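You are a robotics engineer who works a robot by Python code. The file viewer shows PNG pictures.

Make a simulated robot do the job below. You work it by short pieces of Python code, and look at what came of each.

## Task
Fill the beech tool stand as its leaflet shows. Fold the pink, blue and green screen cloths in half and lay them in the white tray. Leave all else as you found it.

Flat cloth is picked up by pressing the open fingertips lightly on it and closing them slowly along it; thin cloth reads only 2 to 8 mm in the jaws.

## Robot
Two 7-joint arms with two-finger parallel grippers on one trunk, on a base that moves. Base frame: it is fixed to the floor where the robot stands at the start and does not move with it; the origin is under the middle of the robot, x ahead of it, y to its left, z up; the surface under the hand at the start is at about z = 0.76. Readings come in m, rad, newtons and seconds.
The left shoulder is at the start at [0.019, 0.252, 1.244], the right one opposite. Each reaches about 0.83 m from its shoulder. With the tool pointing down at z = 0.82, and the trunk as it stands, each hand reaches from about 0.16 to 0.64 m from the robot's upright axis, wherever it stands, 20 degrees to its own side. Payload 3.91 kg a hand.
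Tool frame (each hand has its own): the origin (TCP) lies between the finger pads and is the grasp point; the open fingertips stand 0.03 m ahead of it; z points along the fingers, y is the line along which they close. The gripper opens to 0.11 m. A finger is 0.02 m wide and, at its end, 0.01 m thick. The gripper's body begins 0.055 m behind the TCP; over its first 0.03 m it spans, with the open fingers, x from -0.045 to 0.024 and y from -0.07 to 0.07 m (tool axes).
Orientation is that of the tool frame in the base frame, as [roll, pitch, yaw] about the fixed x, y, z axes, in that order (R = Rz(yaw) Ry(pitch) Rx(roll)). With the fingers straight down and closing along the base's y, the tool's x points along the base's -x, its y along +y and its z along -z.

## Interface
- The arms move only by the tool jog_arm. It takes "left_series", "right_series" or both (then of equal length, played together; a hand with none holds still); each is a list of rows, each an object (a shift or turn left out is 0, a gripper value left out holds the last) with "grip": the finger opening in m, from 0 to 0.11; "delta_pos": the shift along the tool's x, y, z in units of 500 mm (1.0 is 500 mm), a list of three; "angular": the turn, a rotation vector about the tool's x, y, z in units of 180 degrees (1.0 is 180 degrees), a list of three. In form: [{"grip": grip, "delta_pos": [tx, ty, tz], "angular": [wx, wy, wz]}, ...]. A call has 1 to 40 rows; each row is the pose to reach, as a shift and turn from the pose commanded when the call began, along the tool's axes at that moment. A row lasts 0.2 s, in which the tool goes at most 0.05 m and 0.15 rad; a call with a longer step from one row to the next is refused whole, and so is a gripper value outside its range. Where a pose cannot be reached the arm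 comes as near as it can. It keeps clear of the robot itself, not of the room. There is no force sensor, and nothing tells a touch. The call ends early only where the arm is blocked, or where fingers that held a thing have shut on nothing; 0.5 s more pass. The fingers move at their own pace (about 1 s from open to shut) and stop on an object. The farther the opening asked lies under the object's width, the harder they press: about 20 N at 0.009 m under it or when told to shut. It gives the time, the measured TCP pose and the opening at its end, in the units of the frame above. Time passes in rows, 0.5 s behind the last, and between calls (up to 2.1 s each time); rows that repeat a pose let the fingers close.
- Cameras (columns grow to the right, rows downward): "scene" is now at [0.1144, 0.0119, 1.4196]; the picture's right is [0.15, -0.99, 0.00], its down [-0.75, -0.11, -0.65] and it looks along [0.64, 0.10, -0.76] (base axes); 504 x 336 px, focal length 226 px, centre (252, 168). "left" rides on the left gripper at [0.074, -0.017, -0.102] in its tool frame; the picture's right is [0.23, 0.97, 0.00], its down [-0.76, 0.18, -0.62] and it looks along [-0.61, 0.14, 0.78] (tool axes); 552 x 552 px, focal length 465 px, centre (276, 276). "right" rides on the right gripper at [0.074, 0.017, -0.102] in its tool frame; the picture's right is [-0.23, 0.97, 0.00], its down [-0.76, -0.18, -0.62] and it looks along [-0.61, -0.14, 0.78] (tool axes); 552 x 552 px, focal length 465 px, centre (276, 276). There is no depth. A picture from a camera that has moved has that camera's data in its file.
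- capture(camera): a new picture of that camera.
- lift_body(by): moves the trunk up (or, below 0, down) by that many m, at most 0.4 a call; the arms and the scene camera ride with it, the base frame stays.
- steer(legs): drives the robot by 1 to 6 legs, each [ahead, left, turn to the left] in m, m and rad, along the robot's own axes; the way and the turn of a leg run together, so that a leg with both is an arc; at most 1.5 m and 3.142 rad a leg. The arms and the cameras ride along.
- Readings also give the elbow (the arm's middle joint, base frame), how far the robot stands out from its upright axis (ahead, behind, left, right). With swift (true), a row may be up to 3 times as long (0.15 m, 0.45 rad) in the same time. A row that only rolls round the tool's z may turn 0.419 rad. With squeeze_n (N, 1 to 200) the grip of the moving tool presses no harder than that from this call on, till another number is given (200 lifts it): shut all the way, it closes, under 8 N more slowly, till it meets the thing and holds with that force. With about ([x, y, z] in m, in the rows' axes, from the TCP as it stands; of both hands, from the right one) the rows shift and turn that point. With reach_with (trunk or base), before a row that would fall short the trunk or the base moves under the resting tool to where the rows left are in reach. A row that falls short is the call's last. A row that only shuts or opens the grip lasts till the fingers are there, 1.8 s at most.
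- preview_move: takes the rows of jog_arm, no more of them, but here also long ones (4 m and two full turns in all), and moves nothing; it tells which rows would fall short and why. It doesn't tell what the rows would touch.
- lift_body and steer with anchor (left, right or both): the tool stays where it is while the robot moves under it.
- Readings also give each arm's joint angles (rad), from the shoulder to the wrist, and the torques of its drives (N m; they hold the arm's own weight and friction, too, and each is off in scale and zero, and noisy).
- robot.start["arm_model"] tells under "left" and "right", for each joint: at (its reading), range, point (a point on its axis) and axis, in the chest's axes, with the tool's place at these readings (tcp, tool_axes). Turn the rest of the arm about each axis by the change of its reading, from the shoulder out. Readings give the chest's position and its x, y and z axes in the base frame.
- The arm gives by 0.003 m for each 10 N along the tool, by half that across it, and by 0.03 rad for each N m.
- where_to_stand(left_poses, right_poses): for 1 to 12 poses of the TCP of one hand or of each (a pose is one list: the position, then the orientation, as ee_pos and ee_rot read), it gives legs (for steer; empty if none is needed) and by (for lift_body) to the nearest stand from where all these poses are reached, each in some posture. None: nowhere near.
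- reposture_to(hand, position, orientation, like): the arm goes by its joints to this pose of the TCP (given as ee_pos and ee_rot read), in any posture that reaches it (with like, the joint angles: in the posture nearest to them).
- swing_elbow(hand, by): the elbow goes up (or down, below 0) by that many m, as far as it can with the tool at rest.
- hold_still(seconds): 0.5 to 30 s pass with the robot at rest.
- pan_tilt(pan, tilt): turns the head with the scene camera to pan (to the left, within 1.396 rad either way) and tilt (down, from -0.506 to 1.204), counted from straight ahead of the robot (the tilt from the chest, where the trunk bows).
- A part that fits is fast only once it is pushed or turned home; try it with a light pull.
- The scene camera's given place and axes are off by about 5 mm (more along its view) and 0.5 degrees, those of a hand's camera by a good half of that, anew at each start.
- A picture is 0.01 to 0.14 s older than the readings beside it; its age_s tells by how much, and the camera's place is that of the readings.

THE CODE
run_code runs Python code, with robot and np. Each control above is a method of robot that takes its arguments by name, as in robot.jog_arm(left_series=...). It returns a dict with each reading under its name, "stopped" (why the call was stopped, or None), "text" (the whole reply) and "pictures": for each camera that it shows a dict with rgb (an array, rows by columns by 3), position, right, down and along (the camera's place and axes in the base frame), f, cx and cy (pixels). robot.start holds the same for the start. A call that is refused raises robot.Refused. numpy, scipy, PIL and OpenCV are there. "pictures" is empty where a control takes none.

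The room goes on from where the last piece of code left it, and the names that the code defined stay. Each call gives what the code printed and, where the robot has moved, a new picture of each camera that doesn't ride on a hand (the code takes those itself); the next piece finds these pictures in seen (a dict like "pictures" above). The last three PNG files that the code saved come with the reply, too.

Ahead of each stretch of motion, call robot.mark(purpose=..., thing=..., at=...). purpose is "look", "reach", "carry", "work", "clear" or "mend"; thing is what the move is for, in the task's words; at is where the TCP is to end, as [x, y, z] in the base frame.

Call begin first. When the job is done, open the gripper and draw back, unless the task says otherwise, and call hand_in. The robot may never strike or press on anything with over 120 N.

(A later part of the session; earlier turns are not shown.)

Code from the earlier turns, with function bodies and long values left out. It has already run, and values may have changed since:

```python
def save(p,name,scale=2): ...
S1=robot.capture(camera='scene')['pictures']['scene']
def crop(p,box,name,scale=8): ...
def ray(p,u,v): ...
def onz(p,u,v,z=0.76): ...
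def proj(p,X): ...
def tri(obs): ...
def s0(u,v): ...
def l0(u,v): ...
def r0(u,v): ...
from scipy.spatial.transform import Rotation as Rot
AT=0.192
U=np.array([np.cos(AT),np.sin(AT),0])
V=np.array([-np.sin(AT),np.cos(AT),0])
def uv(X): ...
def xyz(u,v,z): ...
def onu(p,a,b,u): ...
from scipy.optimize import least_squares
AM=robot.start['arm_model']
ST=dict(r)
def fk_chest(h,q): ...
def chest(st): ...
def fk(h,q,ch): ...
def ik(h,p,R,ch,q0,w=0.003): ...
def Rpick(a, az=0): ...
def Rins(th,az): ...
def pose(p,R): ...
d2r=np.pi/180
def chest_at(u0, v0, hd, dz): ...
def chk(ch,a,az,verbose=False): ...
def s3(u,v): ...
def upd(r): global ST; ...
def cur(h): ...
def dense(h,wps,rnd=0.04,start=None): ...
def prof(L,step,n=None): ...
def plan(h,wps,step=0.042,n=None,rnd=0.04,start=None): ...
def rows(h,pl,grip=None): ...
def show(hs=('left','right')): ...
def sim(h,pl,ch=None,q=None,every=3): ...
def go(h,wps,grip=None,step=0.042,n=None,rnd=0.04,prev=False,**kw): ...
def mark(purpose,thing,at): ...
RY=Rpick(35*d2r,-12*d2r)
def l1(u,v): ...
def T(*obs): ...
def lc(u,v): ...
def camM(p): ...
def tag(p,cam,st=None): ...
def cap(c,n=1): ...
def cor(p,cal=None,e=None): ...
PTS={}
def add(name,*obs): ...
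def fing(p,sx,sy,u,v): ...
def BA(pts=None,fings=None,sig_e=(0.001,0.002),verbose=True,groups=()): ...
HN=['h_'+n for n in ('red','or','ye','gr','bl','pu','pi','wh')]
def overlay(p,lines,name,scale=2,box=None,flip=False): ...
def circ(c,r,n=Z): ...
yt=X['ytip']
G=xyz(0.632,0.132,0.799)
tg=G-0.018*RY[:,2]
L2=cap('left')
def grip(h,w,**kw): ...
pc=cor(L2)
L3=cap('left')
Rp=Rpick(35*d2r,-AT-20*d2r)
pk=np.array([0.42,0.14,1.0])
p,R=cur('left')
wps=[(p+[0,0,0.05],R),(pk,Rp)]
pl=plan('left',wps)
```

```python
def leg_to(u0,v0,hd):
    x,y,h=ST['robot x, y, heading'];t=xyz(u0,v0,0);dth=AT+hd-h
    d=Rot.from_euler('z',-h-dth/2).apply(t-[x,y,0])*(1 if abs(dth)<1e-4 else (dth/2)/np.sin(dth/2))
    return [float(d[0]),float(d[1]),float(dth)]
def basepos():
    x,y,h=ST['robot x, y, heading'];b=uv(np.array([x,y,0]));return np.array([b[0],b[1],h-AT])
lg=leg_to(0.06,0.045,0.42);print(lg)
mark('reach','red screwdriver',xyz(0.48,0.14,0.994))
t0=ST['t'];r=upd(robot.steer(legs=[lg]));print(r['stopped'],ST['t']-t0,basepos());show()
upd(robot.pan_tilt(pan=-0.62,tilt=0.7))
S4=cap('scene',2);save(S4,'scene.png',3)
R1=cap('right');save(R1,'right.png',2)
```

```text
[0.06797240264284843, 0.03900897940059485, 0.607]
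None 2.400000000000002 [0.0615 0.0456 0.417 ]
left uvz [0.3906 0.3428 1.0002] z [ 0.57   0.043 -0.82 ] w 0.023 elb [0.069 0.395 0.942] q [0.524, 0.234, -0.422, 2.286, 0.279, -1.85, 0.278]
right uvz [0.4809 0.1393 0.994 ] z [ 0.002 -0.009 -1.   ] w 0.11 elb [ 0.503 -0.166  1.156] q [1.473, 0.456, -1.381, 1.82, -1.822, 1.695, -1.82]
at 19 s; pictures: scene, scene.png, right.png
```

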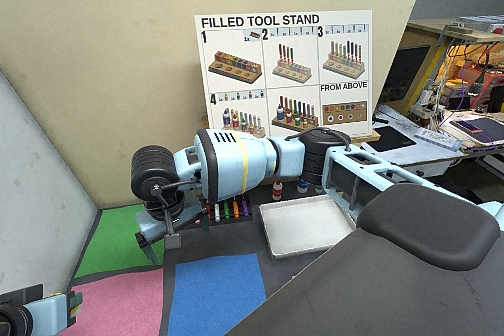

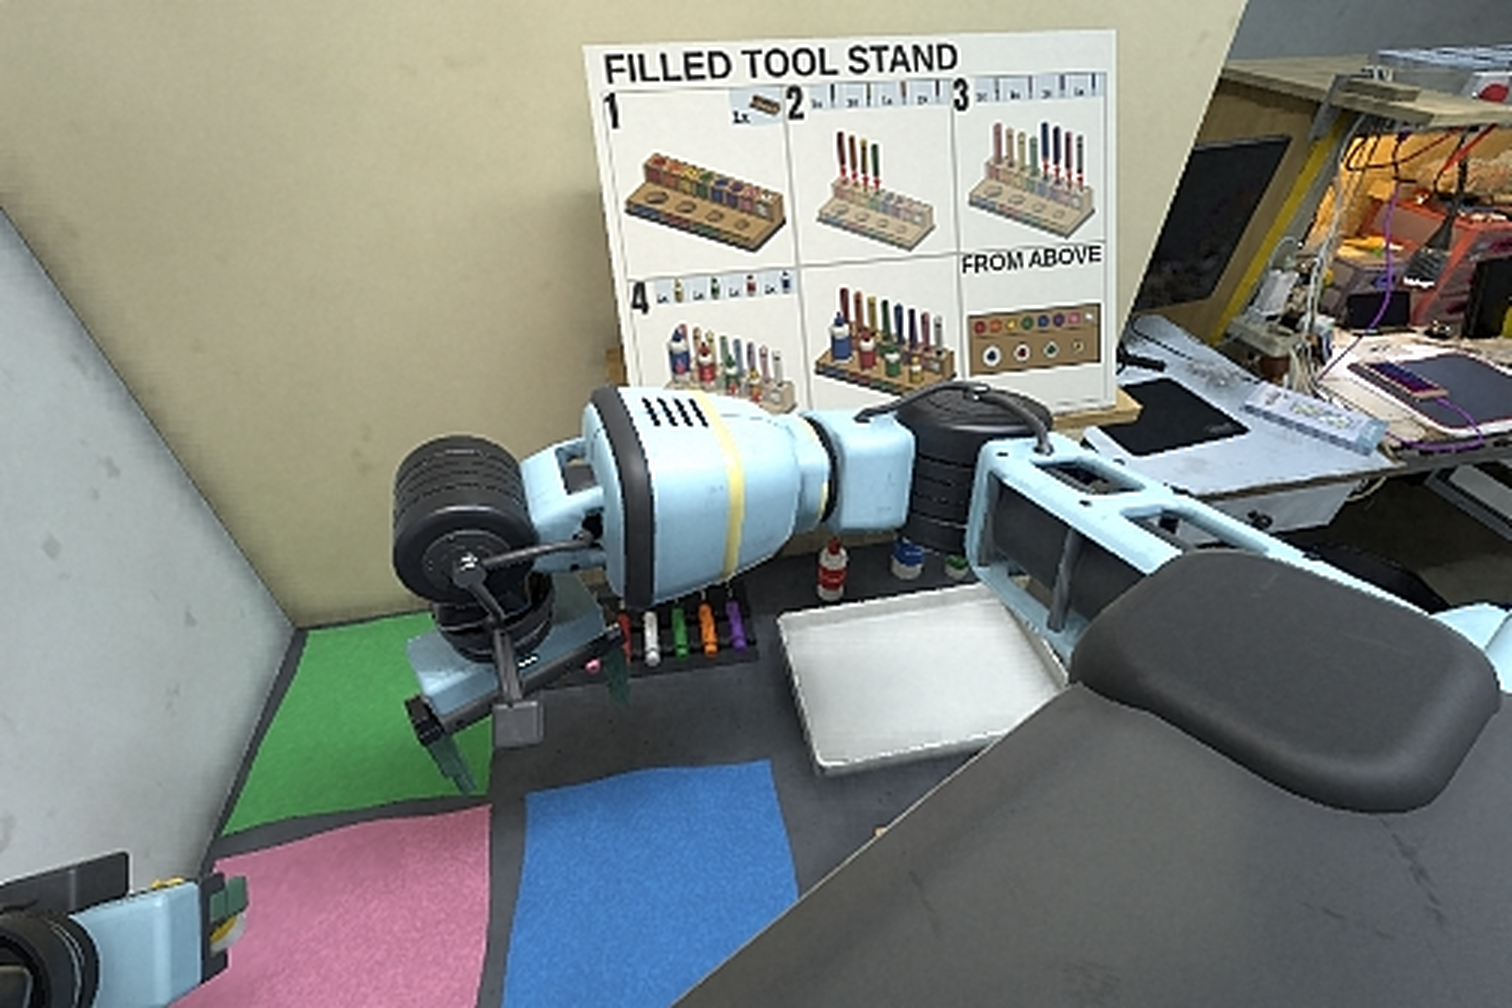

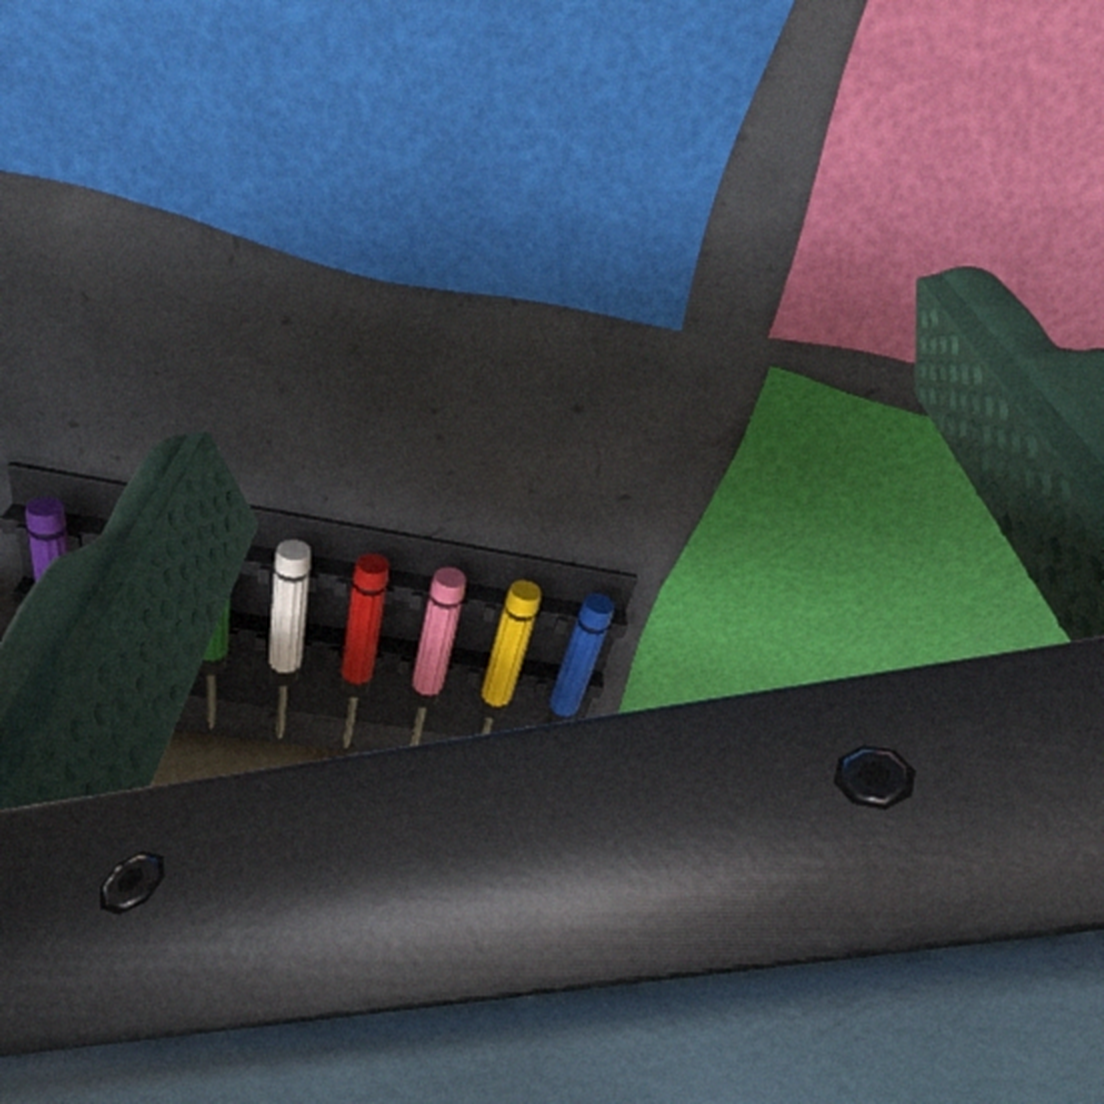

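```python
def s4(u,v): return (S4,u/3,v/3)
def r1(u,v): return (R1,u/2,v/2)
def T(*obs):
    X,e=tri([(cor(o[0]),o[1],o[2]) for o in obs]);return uv(X),np.array(e).ravel()
print('shelf fr',T(s0(1186,279),(S1,937/3,766/3),s4(1141,408)))
print('leaflet br',T(s0(1157,271),(S1,913/3,765/3),s4(1115,402)))
print('shelf back',uv(onu(cor(S4),606/3,350/3,0.85)))
add('blc',r1(683,331),s4(528,793));add('pkc',r1(769,338),s4(490,805));add('gnr',r1(771,367));add('sp1',r1(624,497));add('sp2',r1(578,408));add('rack',r1(636,575))
add('bbutt',r1(597,602));add('ybutt',r1(525,589));add('rbutt',r1(372,563))
X=BA(groups=[HN])
for n in X:print(n,uv(X[n]))
crop(S4,(190,5,385,145),'a.png',7)
crop(R1,(0,220,340,390),'b.png',4.5)
```

```text
shelf fr (array([ 0.6003, -0.3878,  1.1128]), array([-1.2, -0.4,  0.8, -0.1,  0.2,  0.3]))
leaflet br (array([ 0.6042, -0.3632,  1.1184]), array([-0.9, -0.3,  0.5, -0.6,  0.3,  0.8]))
shelf back [0.85   0.066  1.0943]
cost 36.69431509178493 197 g [-0.0003 -0.0016  0.0009]
[[-0.0034 -0.001  -0.0021  0.0105 -0.0056  0.0011]
 [-0.0015 -0.0023  0.0009 -0.0148  0.007   0.0052]
 [ 0.0007  0.0043 -0.0016  0.002  -0.0005  0.0064]]
[[-0.0009 -0.0008  0.0001 -0.001   0.0002 -0.0022]
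 [ 0.0001 -0.0013 -0.0012 -0.0005  0.001   0.001 ]
 [-0.0004 -0.0004 -0.0002 -0.0006  0.0009 -0.0009]
 [ 0.0003  0.0015  0.0006  0.0015 -0.0008  0.0011]
 [ 0.0001  0.0002  0.0001  0.0005 -0.0004  0.0001]
 [-0.      0.0002  0.0001  0.0007 -0.0002  0.0007]
 [ 0.0008  0.0006  0.0004  0.0003 -0.0006 -0.0005]]
ytip [0.6306 0.1301 0.8373]
bbutt [0.6819 0.2009 0.7849]
ybutt [0.6801 0.1672 0.7852]
rbutt [0.6781 0.0988 0.7845]
rack [0.6801 0.2199 0.7647]
sp1 [0.6382 0.2037 0.7618]
sp2 [0.5984 0.1744 0.7614]
yroot [0.7637 0.163  0.7892]
blc [0.5562 0.2067 0.7628]
pkc [0.5533 0.2413 0.7612]
gnr [0.5644 0.2459 0.7623]
gfr [0.82   0.2336 0.7608]
h_red [ 0.4048 -0.1363  0.8162]
h_or [ 0.4047 -0.1686  0.8162]
h_ye [ 0.4048 -0.2011  0.8162]
h_gr [ 0.4049 -0.2335  0.8162]
h_bl [ 0.4051 -0.266   0.8162]
h_pu [ 0.4049 -0.2987  0.8162]
h_pi [ 0.4051 -0.3314  0.8162]
h_wh [ 0.405  -0.3639  0.8162]
at 19 s; pictures: a.png, b.png
```

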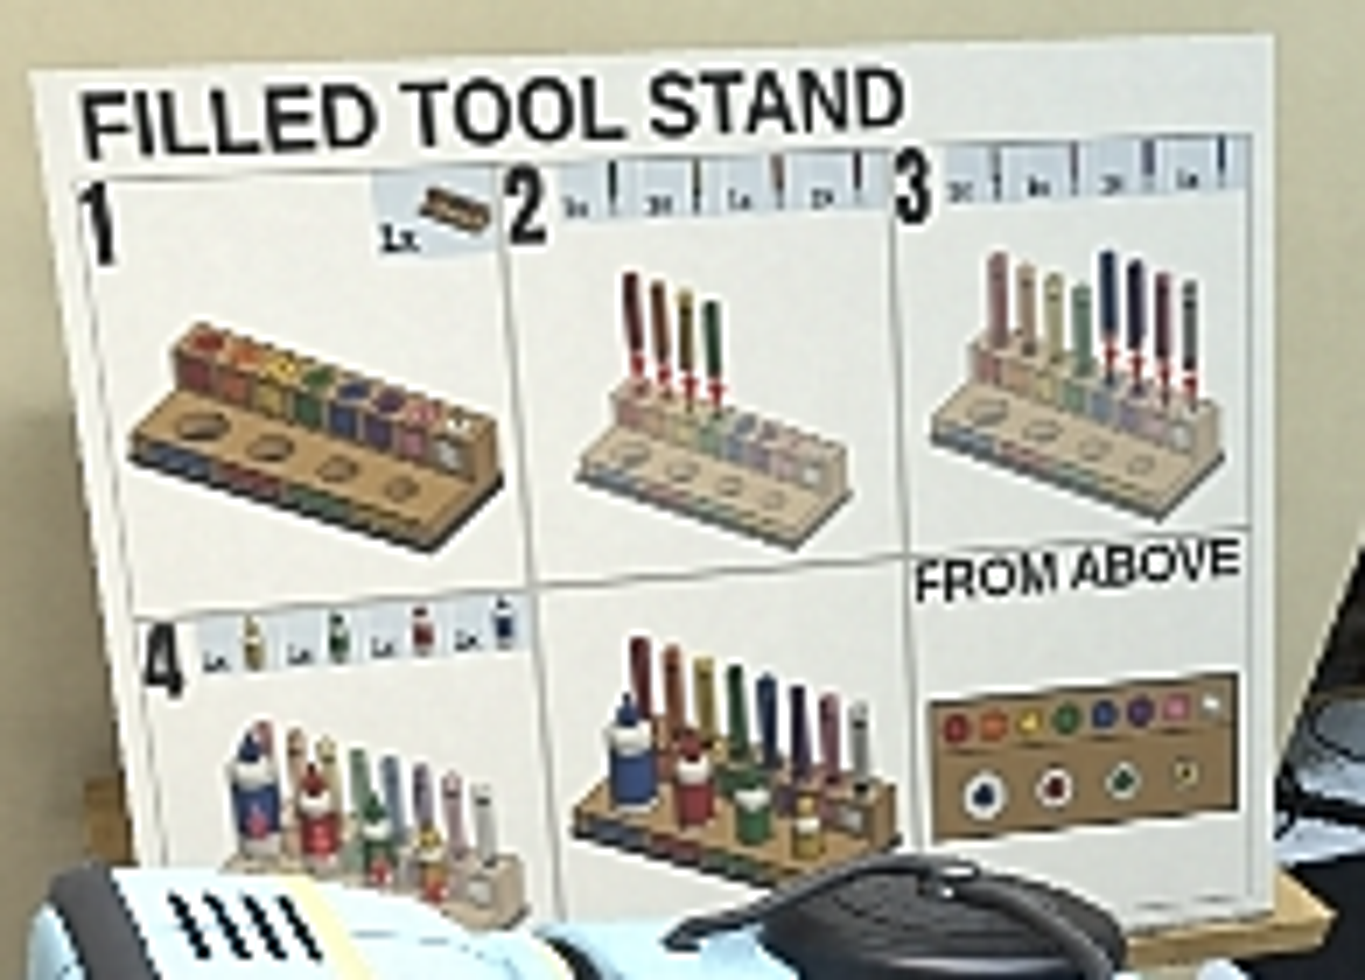

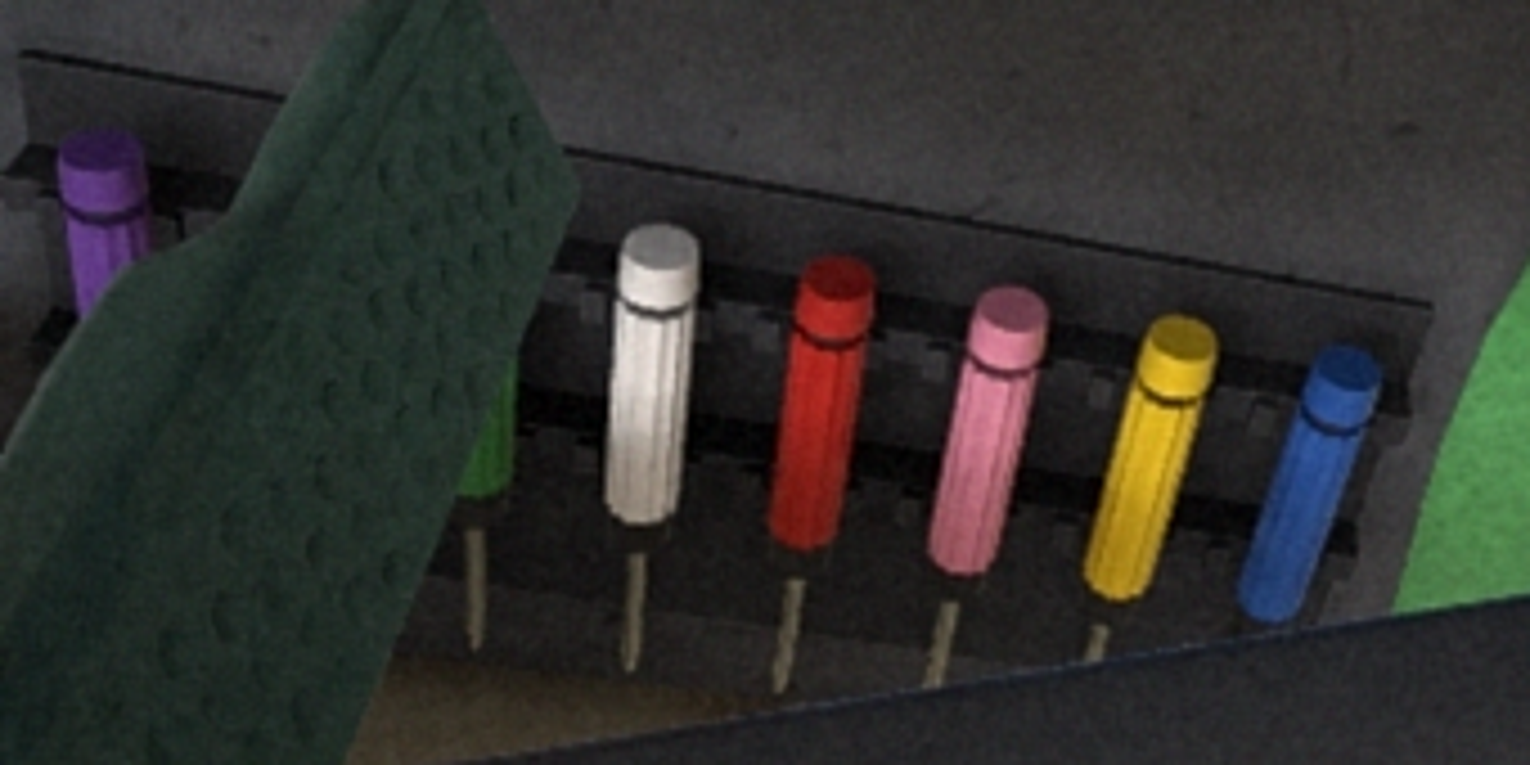

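```python
for n,(u,v) in dict(g=(476,650),w=(630,670),r=(780,692)).items(): print(n,uv(onz(cor(R1),u/4.5,220+v/4.5,0.785)))
for n,(u,v) in dict(pu=(102,152),w=(660,246),r=(839,278),pi=(1011,309),y=(1182,338),b=(1346,368)).items(): print(n,uv(onz(cor(R1),u/4.5,220+v/4.5,0.785)))
A_=35*d2r
RP=Rpick(A_,0.04)
p1=xyz(0.59,0.097,0.955)
pl=plan('right',[(p1,RP)]);sim('right',pl,every=2)
```

```text
g [0.8034 0.0244 0.785 ]
w [0.804  0.0588 0.785 ]
r [0.8055 0.093  0.785 ]
pu [ 0.6719 -0.038   0.785 ]
w [0.6751 0.0632 0.785 ]
r [0.6766 0.0974 0.785 ]
pi [0.6782 0.1311 0.785 ]
y [0.6794 0.1654 0.785 ]
b [0.6811 0.1991 0.785 ]
0 0.0 [ 1.47  0.47 -1.39  1.84 -1.87  1.68 -1.8 ] tcp [0.489 0.136 0.991] elb [ 0.504 -0.171  1.156] wr [0.48  0.136 1.181]
2 0.0 [ 1.46  0.53 -1.43  1.88 -2.06  1.64 -1.7 ] tcp [0.52  0.124 0.98 ] elb [ 0.503 -0.189  1.154] wr [0.479 0.118 1.165]
4 0.0 [ 1.44  0.57 -1.48  1.9  -2.27  1.6  -1.58] tcp [0.554 0.111 0.968] elb [ 0.501 -0.204  1.149] wr [0.478 0.104 1.142]
6 0.0 [ 1.42  0.59 -1.52  1.89 -2.47  1.58 -1.47] tcp [0.583 0.1   0.957] elb [ 0.498 -0.213  1.142] wr [0.48  0.094 1.117]
7 0.0 [ 1.41  0.59 -1.53  1.89 -2.52  1.58 -1.45] tcp [0.59  0.097 0.955] elb [ 0.497 -0.214  1.14 ] wr [0.481 0.093 1.111]
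at 19 s; pictures: none, as the robot has not moved
```

```python
mark('reach','red screwdriver',p1-[0,0,0.09])
go('right',[(p1,RP)],grip=0.03)
R2=cap('right')
r=upd(robot.lift_body(by=-0.09));print(r['stopped']);show();print(ST['chest position'],ST['chest axes'],ST['stands out'])
R3=cap('right',3);save(R3,'right.png',2)
```

```text
right uvz [0.5898 0.0973 0.9553] z [ 0.573  0.026 -0.819] w 0.0302 elb [ 0.497 -0.215  1.143] q [1.421, 0.597, -1.543, 1.888, -2.512, 1.571, -1.445]
None
left uvz [0.3904 0.343  0.9117] z [ 0.572  0.043 -0.819] w 0.023 elb [0.092 0.403 0.833] q [0.719, 0.225, -0.433, 2.44, 0.25, -1.95, 0.3]
right uvz [0.5905 0.097  0.867 ] z [ 0.573  0.025 -0.819] w 0.0302 elb [ 0.534 -0.212  1.038] q [1.651, 0.639, -1.524, 2.059, -2.522, 1.681, -1.374]
[0.0884, 0.082, 1.1509] [[0.7356, 0.5128, -0.4427], [-0.5719, 0.8203, 0.0], [0.3631, 0.2532, 0.8967]] [0.54, 0.29, 0.38, 0.49]
at 22 s; pictures: scene, right.png
```

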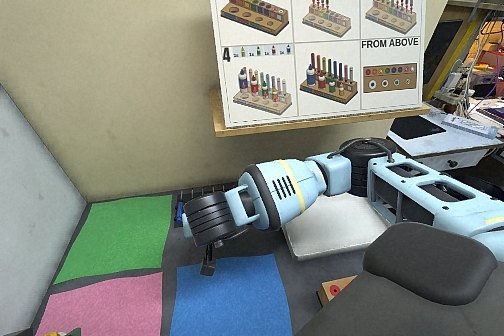

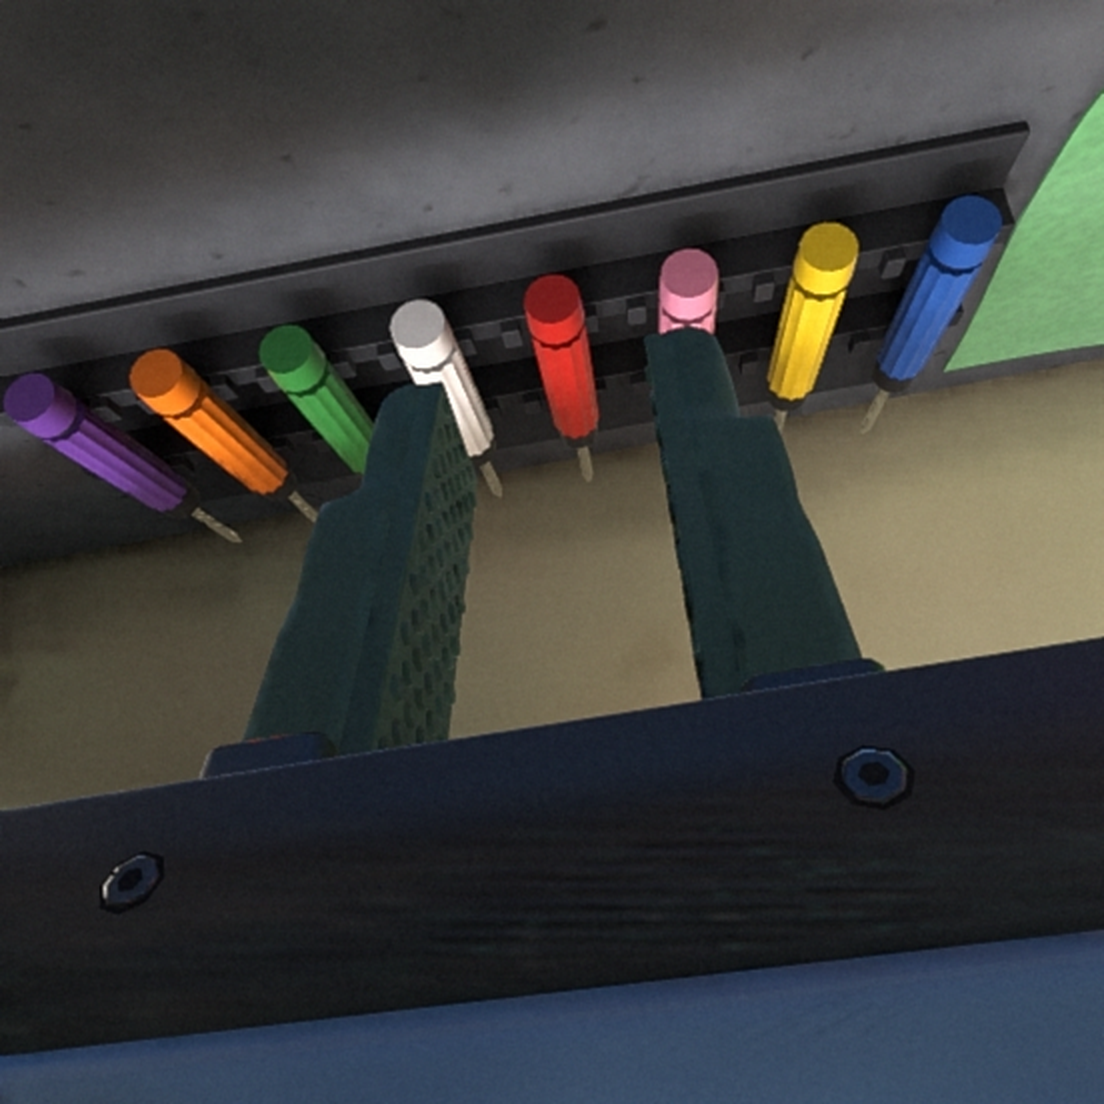

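```python
S5=cap('scene',2);crop(S5,(190,80,460,260),'scene.png',5)
save(R2,'a.png',2)
```

```text
at 22 s; pictures: scene.png, a.png
```

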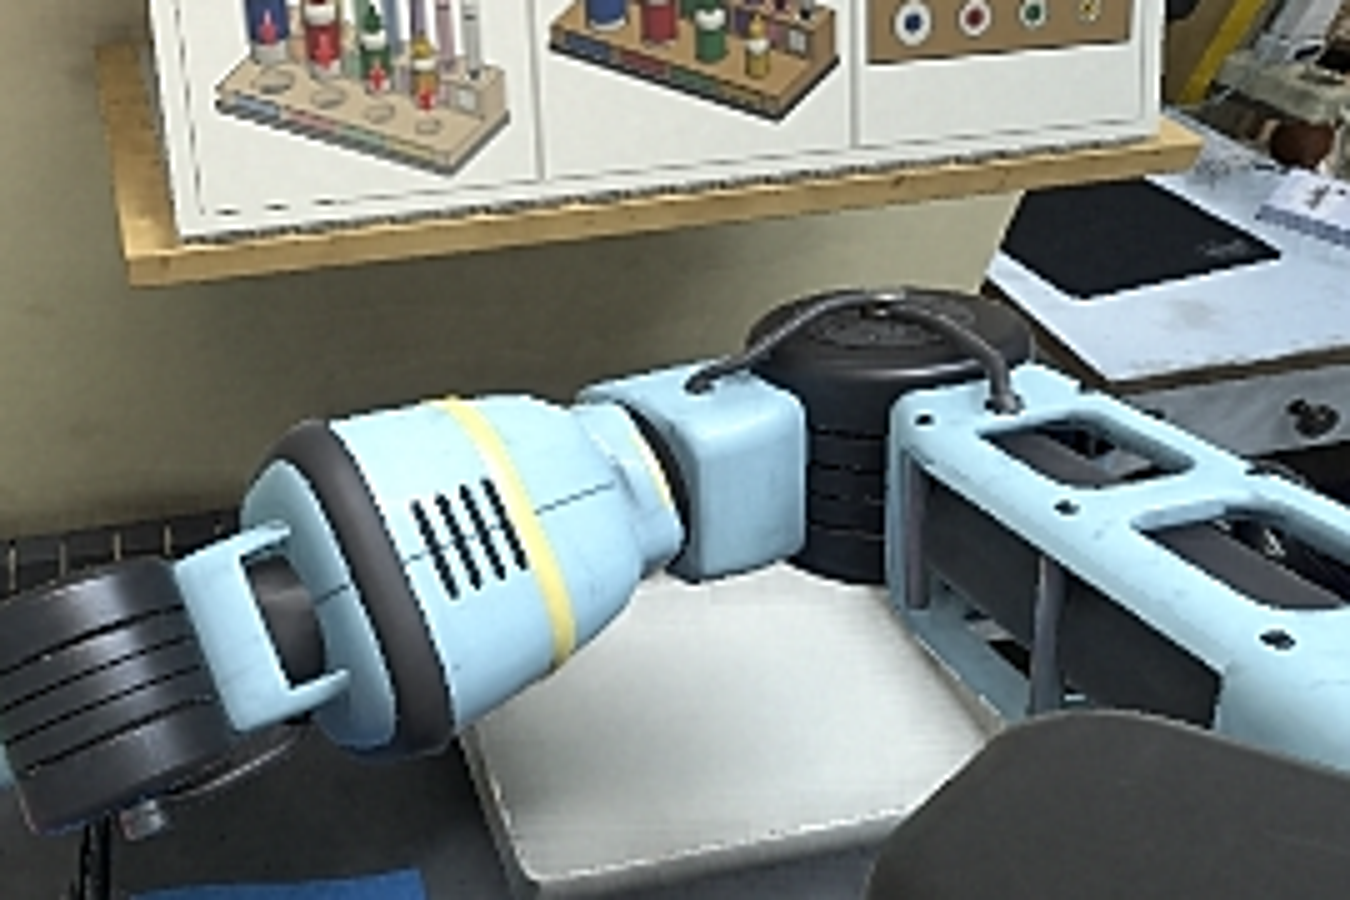

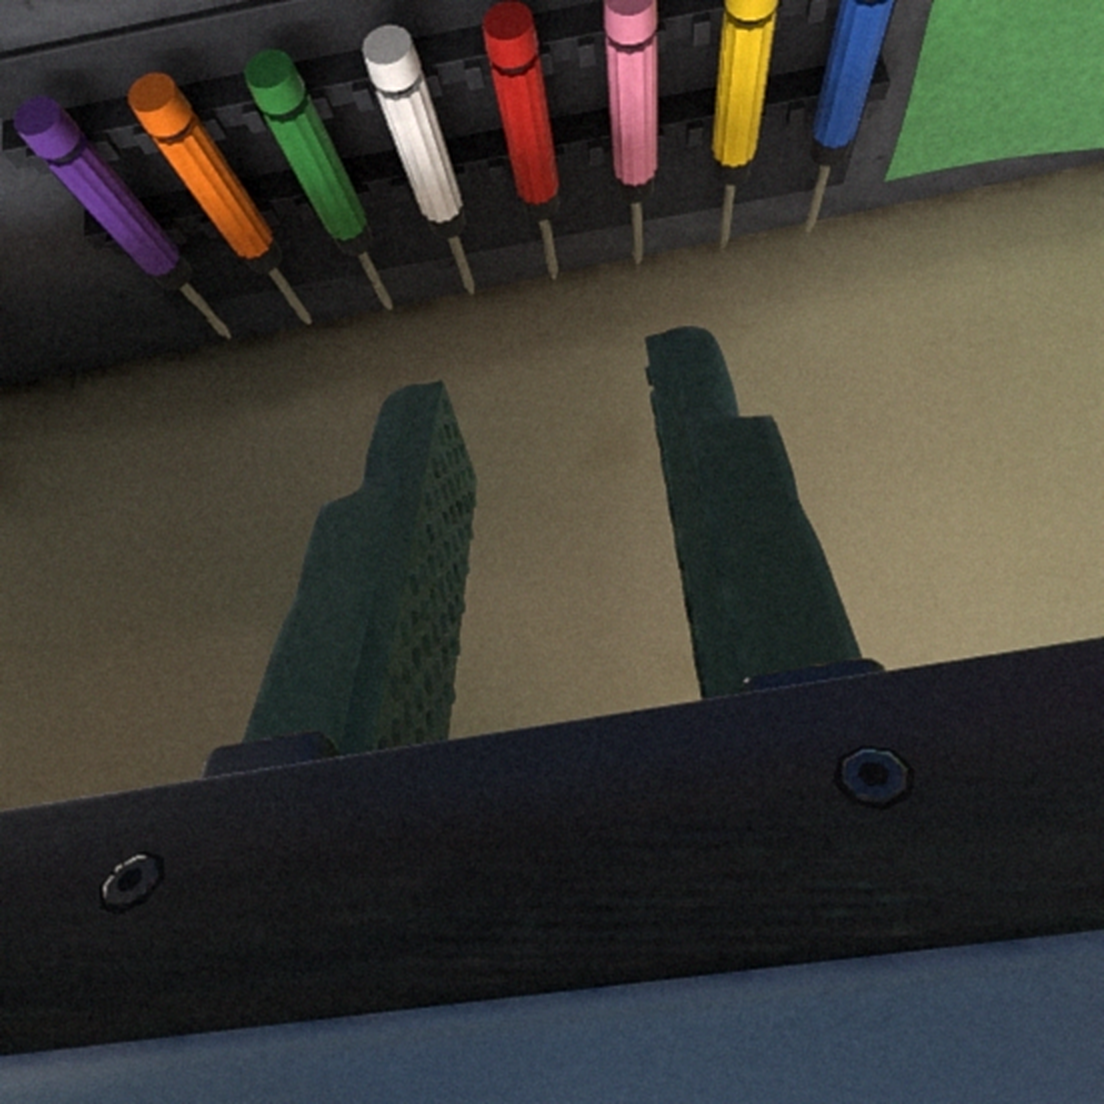

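```python
def s5(u,v): return (S5,190+u/5,80+v/5)
print('shelf fl',T(s0(639,291),(S1,400/3,884/3),s5(129,262)),'\nfr',T(s0(1186,279),s4(1141,408),s5(1203,143)),'\nunder',T(s0(640,303),s5(131,287)))
def r2(u,v): return (R2,u/2,v/2)
def r3(u,v): return (R3,u/2,v/2)
def r1c(u,v): return (R1,u/4.5,220+v/4.5)
ORD=['purple','orange','green','white','red','pink','yellow','blue']
b3=[(31,399),(157,373),(287,349),(419,324),(553,299),(689,274),(828,248),(971,221)]
b2=[(39,116),(153,92),(270,69),(388,45),(509,20),None,None,None]
b1=[(102,152),None,None,(660,246),(839,278),(1011,309),(1182,338),(1346,368)]
t2=[(230,339),(311,325),(391,310),(473,295),(556,279),(639,265),(724,250),(808,234)]
t3=[(241,542),None,None,(501,497),(590,481),None,None,(863,434)]
t1=[None,None,(476,652),(630,672),(778,695),None,None,None]
for n in ('bbutt','ybutt','rbutt'):PTS.pop(n)
for i,n in enumerate(ORD):
    for lst,fn,k in ((b3,r3,'b_'),(b2,r2,'b_'),(b1,r1c,'b_'),(t2,r2,'t_'),(t3,r3,'t_'),(t1,r1c,'t_')):
        if lst[i]:add(k+n,fn(*lst[i]))
add('b_blue',lc(895,597),l1(849,395));add('b_yellow',lc(663,582),l1(712,378));add('b_red',lc(191,553),l1(437,343))
add('rack',r3(1029,129));add('gfr',r3(944,372),r2(887,180));add('sp2',r3(597,25));add('sp1',r3(807,56))
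for sx,sy,u,v in [(1,1,646,337),(1,-1,442,381),(-1,-1,476,480)]:fing(R2,sx,sy,u/2,v/2)
PTS['sp2'].pop();PTS['sp1'].pop()
X=BA(groups=[HN])
for n in X:print(n,uv(X[n]))
overlay(R3,[[X[n]] for n in X if n[:2] in('b_','t_')],'a.png',3,(0,80,520,290))
```

```text
shelf fl (array([0.6316, 0.0666, 1.0957]), array([ 0.2,  0.6,  0.2,  0.5, -0.6, -1.2])) 
fr (array([ 0.6204, -0.4047,  1.1001]), array([ 0.1, -0. ,  0. ,  0.2, -0.1, -0.2])) 
under (array([0.6245, 0.0665, 1.088 ]), array([ 0.1,  0.7, -0.2, -0.9]))
cost 54.0157843662888 277 g [-0.0003  0.      0.001 ]
[[-0.0032 -0.0013 -0.0014  0.0149 -0.0072  0.0016]
 [-0.0011 -0.003   0.0021 -0.0109  0.0055  0.0075]
 [ 0.0013  0.0063  0.0011  0.001  -0.001   0.0055]]
[[-0.0012 -0.0011 -0.0001 -0.0009  0.0001 -0.0039]
 [-0.0012 -0.0026 -0.0028 -0.0009  0.0014  0.0013]
 [-0.0003 -0.0004 -0.0003 -0.0005  0.0007 -0.001 ]
 [-0.0001  0.0007  0.0005  0.001   0.0001 -0.0003]
 [ 0.0017  0.0012  0.0004  0.0005 -0.0002  0.0007]
 [ 0.      0.0001  0.      0.0004 -0.      0.0001]
 [-0.      0.0003  0.0001  0.0008 -0.0002  0.0007]
 [ 0.0005  0.0005  0.0006  0.0003 -0.0006  0.0003]
 [ 0.0008  0.0004  0.0005  0.0001 -0.0006 -0.0003]]
ytip [0.6296 0.1289 0.8346]
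rack [0.679  0.2187 0.7615]
sp1 [0.6371 0.2026 0.7589]
sp2 [0.5971 0.1733 0.7587]
yroot [0.7632 0.1615 0.7856]
blc [0.555  0.2058 0.7599]
pkc [0.5522 0.2406 0.7581]
gnr [0.5634 0.2452 0.759 ]
gfr [0.8131 0.2322 0.7636]
h_red [ 0.4037 -0.136   0.8158]
h_or [ 0.4035 -0.1682  0.8158]
h_ye [ 0.4035 -0.2005  0.8158]
h_gr [ 0.4035 -0.2328  0.8158]
h_bl [ 0.4036 -0.2651  0.8158]
h_pu [ 0.4033 -0.2975  0.8158]
h_pi [ 0.4034 -0.3301  0.8157]
h_wh [ 0.4032 -0.3623  0.8157]
b_purple [ 0.6709 -0.0381  0.7824]
t_purple [ 0.7987 -0.044   0.7833]
b_orange [ 0.6729 -0.0049  0.7813]
b_green [0.6744 0.0293 0.7814]
t_green [0.8023 0.0243 0.783 ]
b_white [0.6754 0.0634 0.7816]
t_white [0.802  0.0589 0.7839]
b_red [0.6765 0.0976 0.7818]
t_red [0.8042 0.093  0.7834]
b_pink [0.6787 0.1315 0.7814]
b_yellow [0.6798 0.1658 0.7817]
b_blue [0.6809 0.1998 0.7818]
t_blue [0.8077 0.1955 0.7841]
at 22 s; pictures: a.png
```

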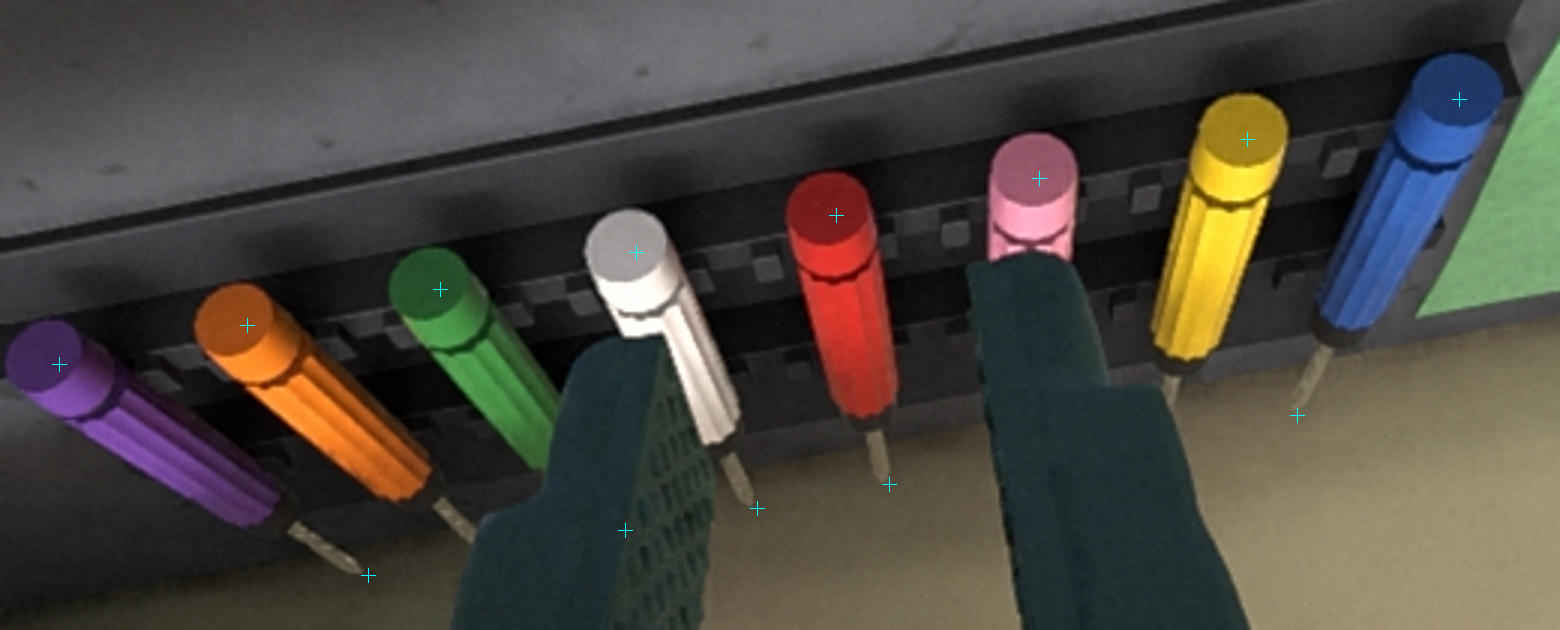

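```python
def r3c(u,v): return (R3,u/3,80+v/3)
print('rail near',T(r3c(765,268),r2(560,50)),uv(onz(cor(R3),955/3,80+233/3,0.779)))
print('rail far',uv(onz(cor(R3),800/3,80+365/3,0.779)),uv(onz(cor(R2),590/2,150/2,0.779)))
print('flute end',uv(onz(cor(R2),541/2,205/2,0.7895)),'cone end',uv(onz(cor(R2),545/2,222/2,0.784)))
AZR=-0.038;RP=Rpick(A_,AZR);TH=np.pi/2-A_
DIR=np.cos(AZR)*U+np.sin(AZR)*V
ch=chest(ST);print('shoulder',uv(fk('right',ST['right_joint angles'],ch)[2][1]))
for az in (90,100,110):
    RI=Rins(TH,az*d2r);q=np.array(ST['right_joint angles']);print(az)
    for name,p,R in [('blue',xyz(0.721,0.198,0.782),RP),('pur',xyz(0.711,-0.04,0.782),RP),('mid',xyz(0.55,-0.08,0.93),Rot.from_matrix([RP,RI]).mean().as_matrix()),('red_hi',xyz(0.4035,-0.136,0.925),RI),('red',xyz(0.4035,-0.136,0.862),RI),('wh',xyz(0.4035,-0.362,0.862),RI),('wh_hi',xyz(0.4035,-0.362,0.925),RI)]:
        p=p-0.021*R[:,2]
        for k in range(2): q,e=ik('right',p,R,ch,q)
        pts=fk('right',q,ch)[2]
        print(name,round(e,4),q.round(2),'elb',uv(pts[3]).round(2),'wr',uv(pts[5]).round(2),round(np.linalg.norm(pts[5]-pts[1]),3))
```

```text
rail near (array([0.66  , 0.098 , 0.8035]), array([ 26.9,   5.3, -23.9,  -5.6])) [0.695  0.1169 0.779 ]
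rail far [0.7352 0.0819 0.779 ] [0.7368 0.114  0.779 ]
flute end [0.7457 0.0943 0.7895] cone end [0.7632 0.0939 0.784 ]
shoulder [ 0.2208 -0.1595  1.142 ]
90
blue 0.0 [ 1.64  0.27 -1.53  1.23 -2.53  1.35 -1.57] elb [ 0.52 -0.09  1.02] wr [0.6  0.2  0.95] 0.557
pur 0.0 [ 1.57  0.96 -1.56  1.86 -2.57  1.25 -1.56] elb [ 0.5  -0.32  1.05] wr [ 0.59 -0.04  0.95] 0.432
mid 0.0 [ 1.75  1.49 -1.34  2.34 -1.62  1.18 -1.1 ] elb [ 0.41 -0.44  1.13] wr [ 0.53 -0.15  1.13] 0.306
red_hi 0.001 [ 1.98  2.22 -1.97  2.51 -0.93  0.8  -1.35] elb [ 0.17 -0.49  1.14] wr [ 0.4  -0.31  1.05] 0.256
red 0.0 [ 2.02  2.12 -2.23  2.42 -0.99  0.66 -1.5 ] elb [ 0.2  -0.49  1.13] wr [ 0.4  -0.31  0.98] 0.284
wh 0.0 [ 2.06  2.33 -2.06  1.79 -0.72  1.38 -2.  ] elb [ 0.13 -0.48  1.12] wr [ 0.4  -0.53  0.98] 0.447
wh_hi 0.0 [ 1.98  2.39 -1.86  1.87 -0.67  1.46 -1.89] elb [ 0.12 -0.48  1.15] wr [ 0.4  -0.53  1.05] 0.428
100
blue 0.0 [ 1.64  0.27 -1.53  1.23 -2.53  1.35 -1.57] elb [ 0.52 -0.09  1.02] wr [0.6  0.2  0.95] 0.557
pur 0.0 [ 1.57  0.96 -1.56  1.86 -2.57  1.25 -1.56] elb [ 0.5  -0.32  1.05] wr [ 0.59 -0.04  0.95] 0.432
mid 0.0 [ 1.75  1.45 -1.32  2.3  -1.56  1.24 -1.2 ] elb [ 0.41 -0.43  1.13] wr [ 0.54 -0.15  1.13] 0.318
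red_hi 0.0 [ 1.91  2.1  -1.9   2.45 -0.84  0.89 -1.49] elb [ 0.21 -0.49  1.15] wr [ 0.43 -0.31  1.05] 0.276
red 0.0 [ 1.92  1.99 -2.13  2.35 -0.86  0.74 -1.66] elb [ 0.24 -0.49  1.14] wr [ 0.43 -0.31  0.98] 0.303
wh 0.0 [ 1.94  2.21 -2.05  1.75 -0.68  1.43 -2.14] elb [ 0.17 -0.49  1.14] wr [ 0.43 -0.53  0.98] 0.458
wh_hi 0.0 [ 1.88  2.28 -1.84  1.82 -0.64  1.52 -2.02] elb [ 0.15 -0.49  1.16] wr [ 0.43 -0.53  1.05] 0.44
110
blue 0.0 [ 1.64  0.27 -1.53  1.23 -2.53  1.35 -1.57] elb [ 0.52 -0.09  1.02] wr [0.6  0.2  0.95] 0.557
pur 0.0 [ 1.57  0.96 -1.56  1.86 -2.57  1.25 -1.56] elb [ 0.5  -0.32  1.05] wr [ 0.59 -0.04  0.95] 0.432
mid 0.0 [ 1.75  1.42 -1.31  2.26 -1.52  1.3  -1.3 ] elb [ 0.42 -0.43  1.13] wr [ 0.55 -0.14  1.13] 0.329
red_hi 0.0 [ 1.83  1.99 -1.8   2.38 -0.77  0.98 -1.6 ] elb [ 0.25 -0.49  1.16] wr [ 0.46 -0.3   1.05] 0.295
red 0.0 [ 1.79  1.88 -1.99  2.29 -0.78  0.84 -1.77] elb [ 0.28 -0.49  1.15] wr [ 0.46 -0.3   0.98] 0.321
wh 0.0 [ 1.81  2.1  -2.    1.71 -0.65  1.47 -2.27] elb [ 0.21 -0.49  1.16] wr [ 0.46 -0.52  0.98] 0.466
wh_hi 0.0 [ 1.77  2.19 -1.79  1.79 -0.64  1.58 -2.15] elb [ 0.19 -0.49  1.18] wr [ 0.46 -0.52  1.05] 0.448
at 22 s; pictures: none, as the robot has not moved
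```

```python
BOX={'table':([0.286,-0.42,0.72],[0.86,0.52,0.76]),'shelf':([0.62,-0.41,1.08],[0.86,0.07,1.10]),'leaflet':([0.63,-0.385,1.10],[0.86,0.045,1.4]),'wallL':([-1,0.517,0],[0.9,0.7,2]),'wallB':([0.84,-0.45,0],[1,0.6,2]),
 'standlo':([0.325,-0.39,0.76],[0.425,-0.112,0.782]),'standhi':([0.383,-0.39,0.76],[0.425,-0.112,0.816]),'tray':([0.51,-0.40,0.76],[0.72,-0.08,0.792]),'bottles':([0.73,-0.38,0.76],[0.79,-0.15,0.87])}
def spheres(h,q,ch,w=0.02,held=None):
    p,R,pts=fk(h,q,ch);S=[]
    for t in (0.4,0.7):S.append(('upper',pts[1]+t*(pts[3]-pts[1]),0.065))
    S.append(('elbow',pts[3],0.078))
    for t,r_ in ((0.25,0.055),(0.5,0.06),(0.7,0.072),(1,0.066)):S.append(('fore',pts[3]+t*(pts[5]-pts[3]),r_))
    S.append(('flange',p-0.125*R[:,2],0.045))
    for x in (-0.04,0.019):
        for y in (-0.065,-0.03,0,0.03,0.065):
            for z in (-0.06,-0.1):S.append(('body',p+R@[x,y,z],0.006))
    S.append(('cam',p+R@[0.083,0.019*(1 if h=='right' else -1),-0.112],0.026))
    for sy in (-1,1):
        for x in (-0.006,0.006):
            S.append(('tip',p+R@[x,sy*(w/2+0.005),0.025],0.005))
            for z in (0,-0.02,-0.04):S.append(('finger',p+R@[x,sy*(w/2+0.009),z],0.008))
    for c,r_ in (held or []):S.append(('held',p+R@c,r_))
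    return S
def clear(h,pl,ch=None,q=None,w=0.02,held=None,skip=(),thr=0.03,rng=None):
    q=np.array(ST[h+'_joint angles']) if q is None else q;ch=chest(ST) if ch is None else ch;best={};emax=0;qs=[]
    for i,(p,R) in enumerate(pl):
        q,e=ik(h,p,R,ch,q);emax=max(emax,e);qs.append(q)
        if rng and not rng[0]<=i<len(pl)+rng[1]:continue
        for n,c,r_ in spheres(h,q,ch,w,held):
            c=uv(c)
            for b,(lo,hi) in BOX.items():
                if b in skip:continue
                d=np.linalg.norm(np.maximum(0,np.maximum(np.array(lo)-c,c-np.array(hi))))-r_
                if d<best.get((n,b),(9,))[0]:best[(n,b)]=(round(d,3),i)
    qs=np.array(qs);rg=np.array(AM[h]['range'])
    print(h,'rows',len(pl),'ikerr',round(emax,4),'margin',np.minimum(qs-rg[:,0],rg[:,1]-qs).min(0).round(2),{k:(float(v[0]),v[1]) for k,v in best.items() if v[0]<thr});return q
SG=0.036;ZG=0.021;LEN=0.127
BUTT={n:X['b_'+n].copy() for n in ORD}
def gpose(n): return BUTT[n]+SG*DIR+[0,0,0.0005]-ZG*RP[:,2]
tg=gpose('red');pre=tg-0.035*RP[:,2]
wps=[(pre,RP)]
clear('right',plan('right',wps+[(tg,RP)]))
mark('reach','red screwdriver',tg)
go('right',wps,grip=0.026,step=0.035)
R4=cap('right',3)
overlay(R4,[[X[n]] for n in X if n[:2] in('b_','t_')],'a.png',2)
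```

```text
right rows 6 ikerr 0.0 margin [1.32 0.98 1.03 0.5  0.31 0.36 1.48] {('elbow', 'shelf'): (0.018, 0), ('tip', 'table'): (0.011, 5), ('finger', 'table'): (0.028, 5)}
right uvz [0.6802 0.0974 0.8269] z [ 0.571 -0.02  -0.821] w 0.0263 elb [ 0.533 -0.201  1.032] q [1.637, 0.604, -1.524, 1.71, -2.527, 1.468, -1.494]
at 23 s; pictures: scene, a.png
```

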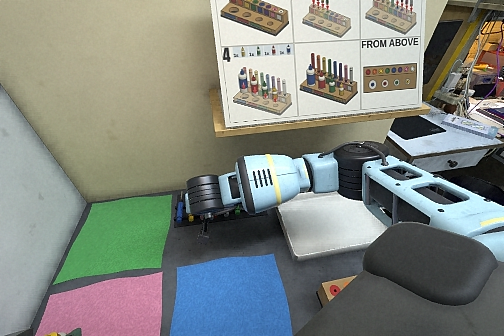

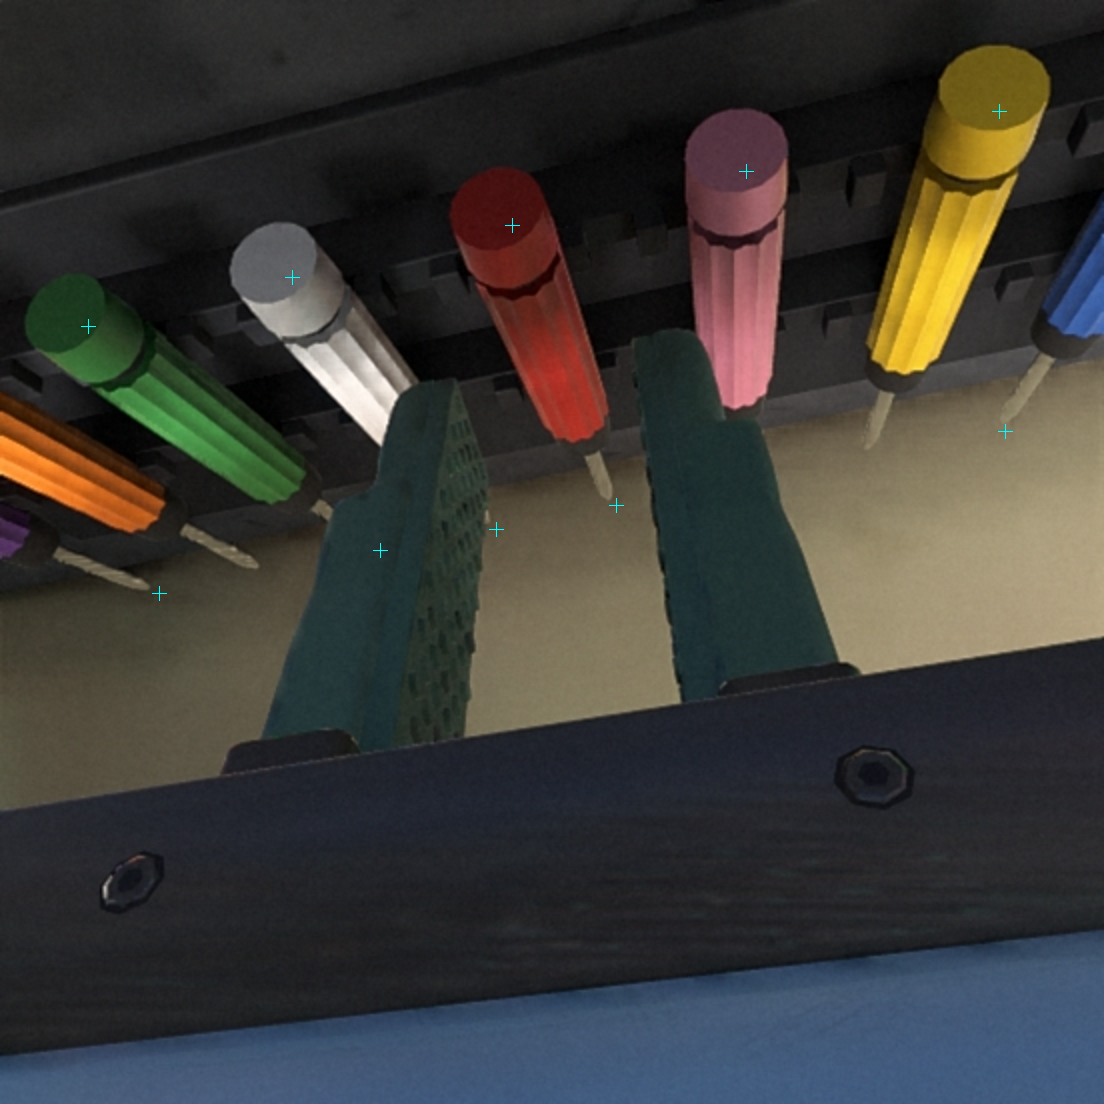

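```python
def r4(u,v): return (R4,u/2,v/2)
o4={'b_green':(70,314),'b_white':(274,262),'b_red':(496,208),'b_pink':(736,150),'b_yellow':(993,87),'t_purple':(151,587),'t_orange':(259,567),'t_red':(611,500),'t_yellow':(868,449),'t_blue':(1002,424)}
for n,(u,v) in o4.items():add(n,r4(u,v))
for sx,sy,u,v in [(1,1,633,340),(1,-1,456,379),(-1,-1,489,478)]:fing(R4,sx,sy,u/2,v/2)
X=BA(groups=[HN,['b_'+n for n in ORD]],sig_e=(0.002,0.003))
for n in X:
    if n[:2] in('b_','t_','h_'):print(n,uv(X[n]))
def locate(p,model,obs,st=0.004,sr=0.006):
    # rigid correction (about the model centroid) that takes model points to where this picture sees them
    M=np.array([model[n] for n in obs]);o=np.array([obs[n] for n in obs]);c=M.mean(0);pc=cor(p)
    def tf(x,Y): return c+Rot.from_rotvec(x[3:]).apply(Y-c)+x[:3]
    def f(x): return np.r_[(np.array([proj(pc,y) for y in tf(x,M)])-o).ravel()/0.5,x[:3]/st,x[3:]/sr]
    s=least_squares(f,np.zeros(6),x_scale=0.003);print('locate',uv(s.x[:3]),uv(s.x[3:]),'rms px',np.sqrt(np.mean(s.fun[:-6]**2))*0.5)
    return lambda Y:tf(s.x,np.array(Y))
tf=locate(R4,X,{n:np.array(v)/2 for n,v in o4.items()})
b,t=tf(X['b_red']),tf(X['t_red']);print(uv(b),uv(t),np.linalg.norm(t-b),uv((t-b)/np.linalg.norm(t-b)))
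```

```text
cost 47.70028051830872 321 g [-0.0004 -0.0004  0.0009]
[[-0.0034 -0.0015 -0.0013  0.0119 -0.0051  0.0001]
 [-0.0004 -0.002   0.0021 -0.0045  0.0009  0.0052]
 [ 0.0006  0.0051  0.0016 -0.0011 -0.0002  0.0044]]
[[-0.0029 -0.0023 -0.001  -0.0017  0.0006 -0.0046]
 [-0.0023 -0.0036 -0.0034 -0.001   0.0021  0.0018]
 [-0.0006 -0.0007 -0.0005 -0.0004  0.0003 -0.0011]
 [-0.0004  0.0014  0.0012  0.0013  0.0002 -0.0002]
 [ 0.0013  0.001   0.0005  0.0003 -0.0006  0.0013]
 [-0.0001  0.0002 -0.0001  0.0002  0.0002  0.0001]
 [-0.0002  0.0004  0.      0.0006  0.0002  0.0007]
 [ 0.0008  0.0006  0.0009  0.0002 -0.0011  0.0009]
 [ 0.0016  0.0008  0.0009  0.0002 -0.0006 -0.0006]
 [ 0.0023  0.0012  0.0007  0.0002  0.0006 -0.0009]]
h_red [ 0.4034 -0.1359  0.8165]
h_or [ 0.4032 -0.1681  0.8165]
h_ye [ 0.4032 -0.2005  0.8164]
h_gr [ 0.4032 -0.2327  0.8165]
h_bl [ 0.4032 -0.2651  0.8164]
h_pu [ 0.4029 -0.2976  0.8164]
h_pi [ 0.403  -0.3302  0.8164]
h_wh [ 0.4028 -0.3625  0.8164]
b_purple [ 0.6712 -0.0396  0.7815]
t_purple [ 0.7996 -0.0457  0.7816]
b_orange [ 0.672  -0.0054  0.7813]
t_orange [ 0.8002 -0.011   0.7821]
b_green [0.6739 0.0288 0.7812]
t_green [0.8034 0.023  0.781 ]
b_white [0.6746 0.0629 0.7814]
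t_white [0.8021 0.058  0.7825]
b_red [0.6758 0.097  0.7814]
t_red [0.8032 0.0923 0.7826]
b_pink [0.6773 0.1311 0.7814]
b_yellow [0.6785 0.1653 0.7814]
t_yellow [0.8082 0.1612 0.7817]
b_blue [0.6799 0.1993 0.7814]
t_blue [0.8079 0.1949 0.7825]
locate [-0.0025 -0.0007 -0.0007] [-0.0002 -0.0006  0.001 ] rms px 0.15905081039264093
[0.6733 0.0962 0.7807] [0.8007 0.0916 0.782 ] 0.12754030781471165 [ 0.9993 -0.0358  0.0102]
at 23 s; pictures: none, as the robot has not moved
```

```python
tg=b+SG*DIR+[0,0,0.0008]-ZG*RP[:,2]
mark('reach','red screwdriver',tg)
go('right',[(tg,RP)],step=0.02)
Ga=cap('right',3)
overlay(Ga,[[tf(X[n])] for n in X if n[:2] in('b_','t_')],'a.png',2)
p,R=cur('right');print('in tool',R.T@(b-p),R.T@(t-p))
```

```text
right uvz [0.6976 0.0955 0.7983] z [ 0.577 -0.022 -0.816] w 0.0263 elb [ 0.53  -0.196  1.022] q [1.604, 0.583, -1.543, 1.607, -2.564, 1.381, -1.511]
in tool [ 0.0301 -0.0002  0.0003] [-0.0748 -0.0001  0.0729]
at 25 s; pictures: scene, a.png
```

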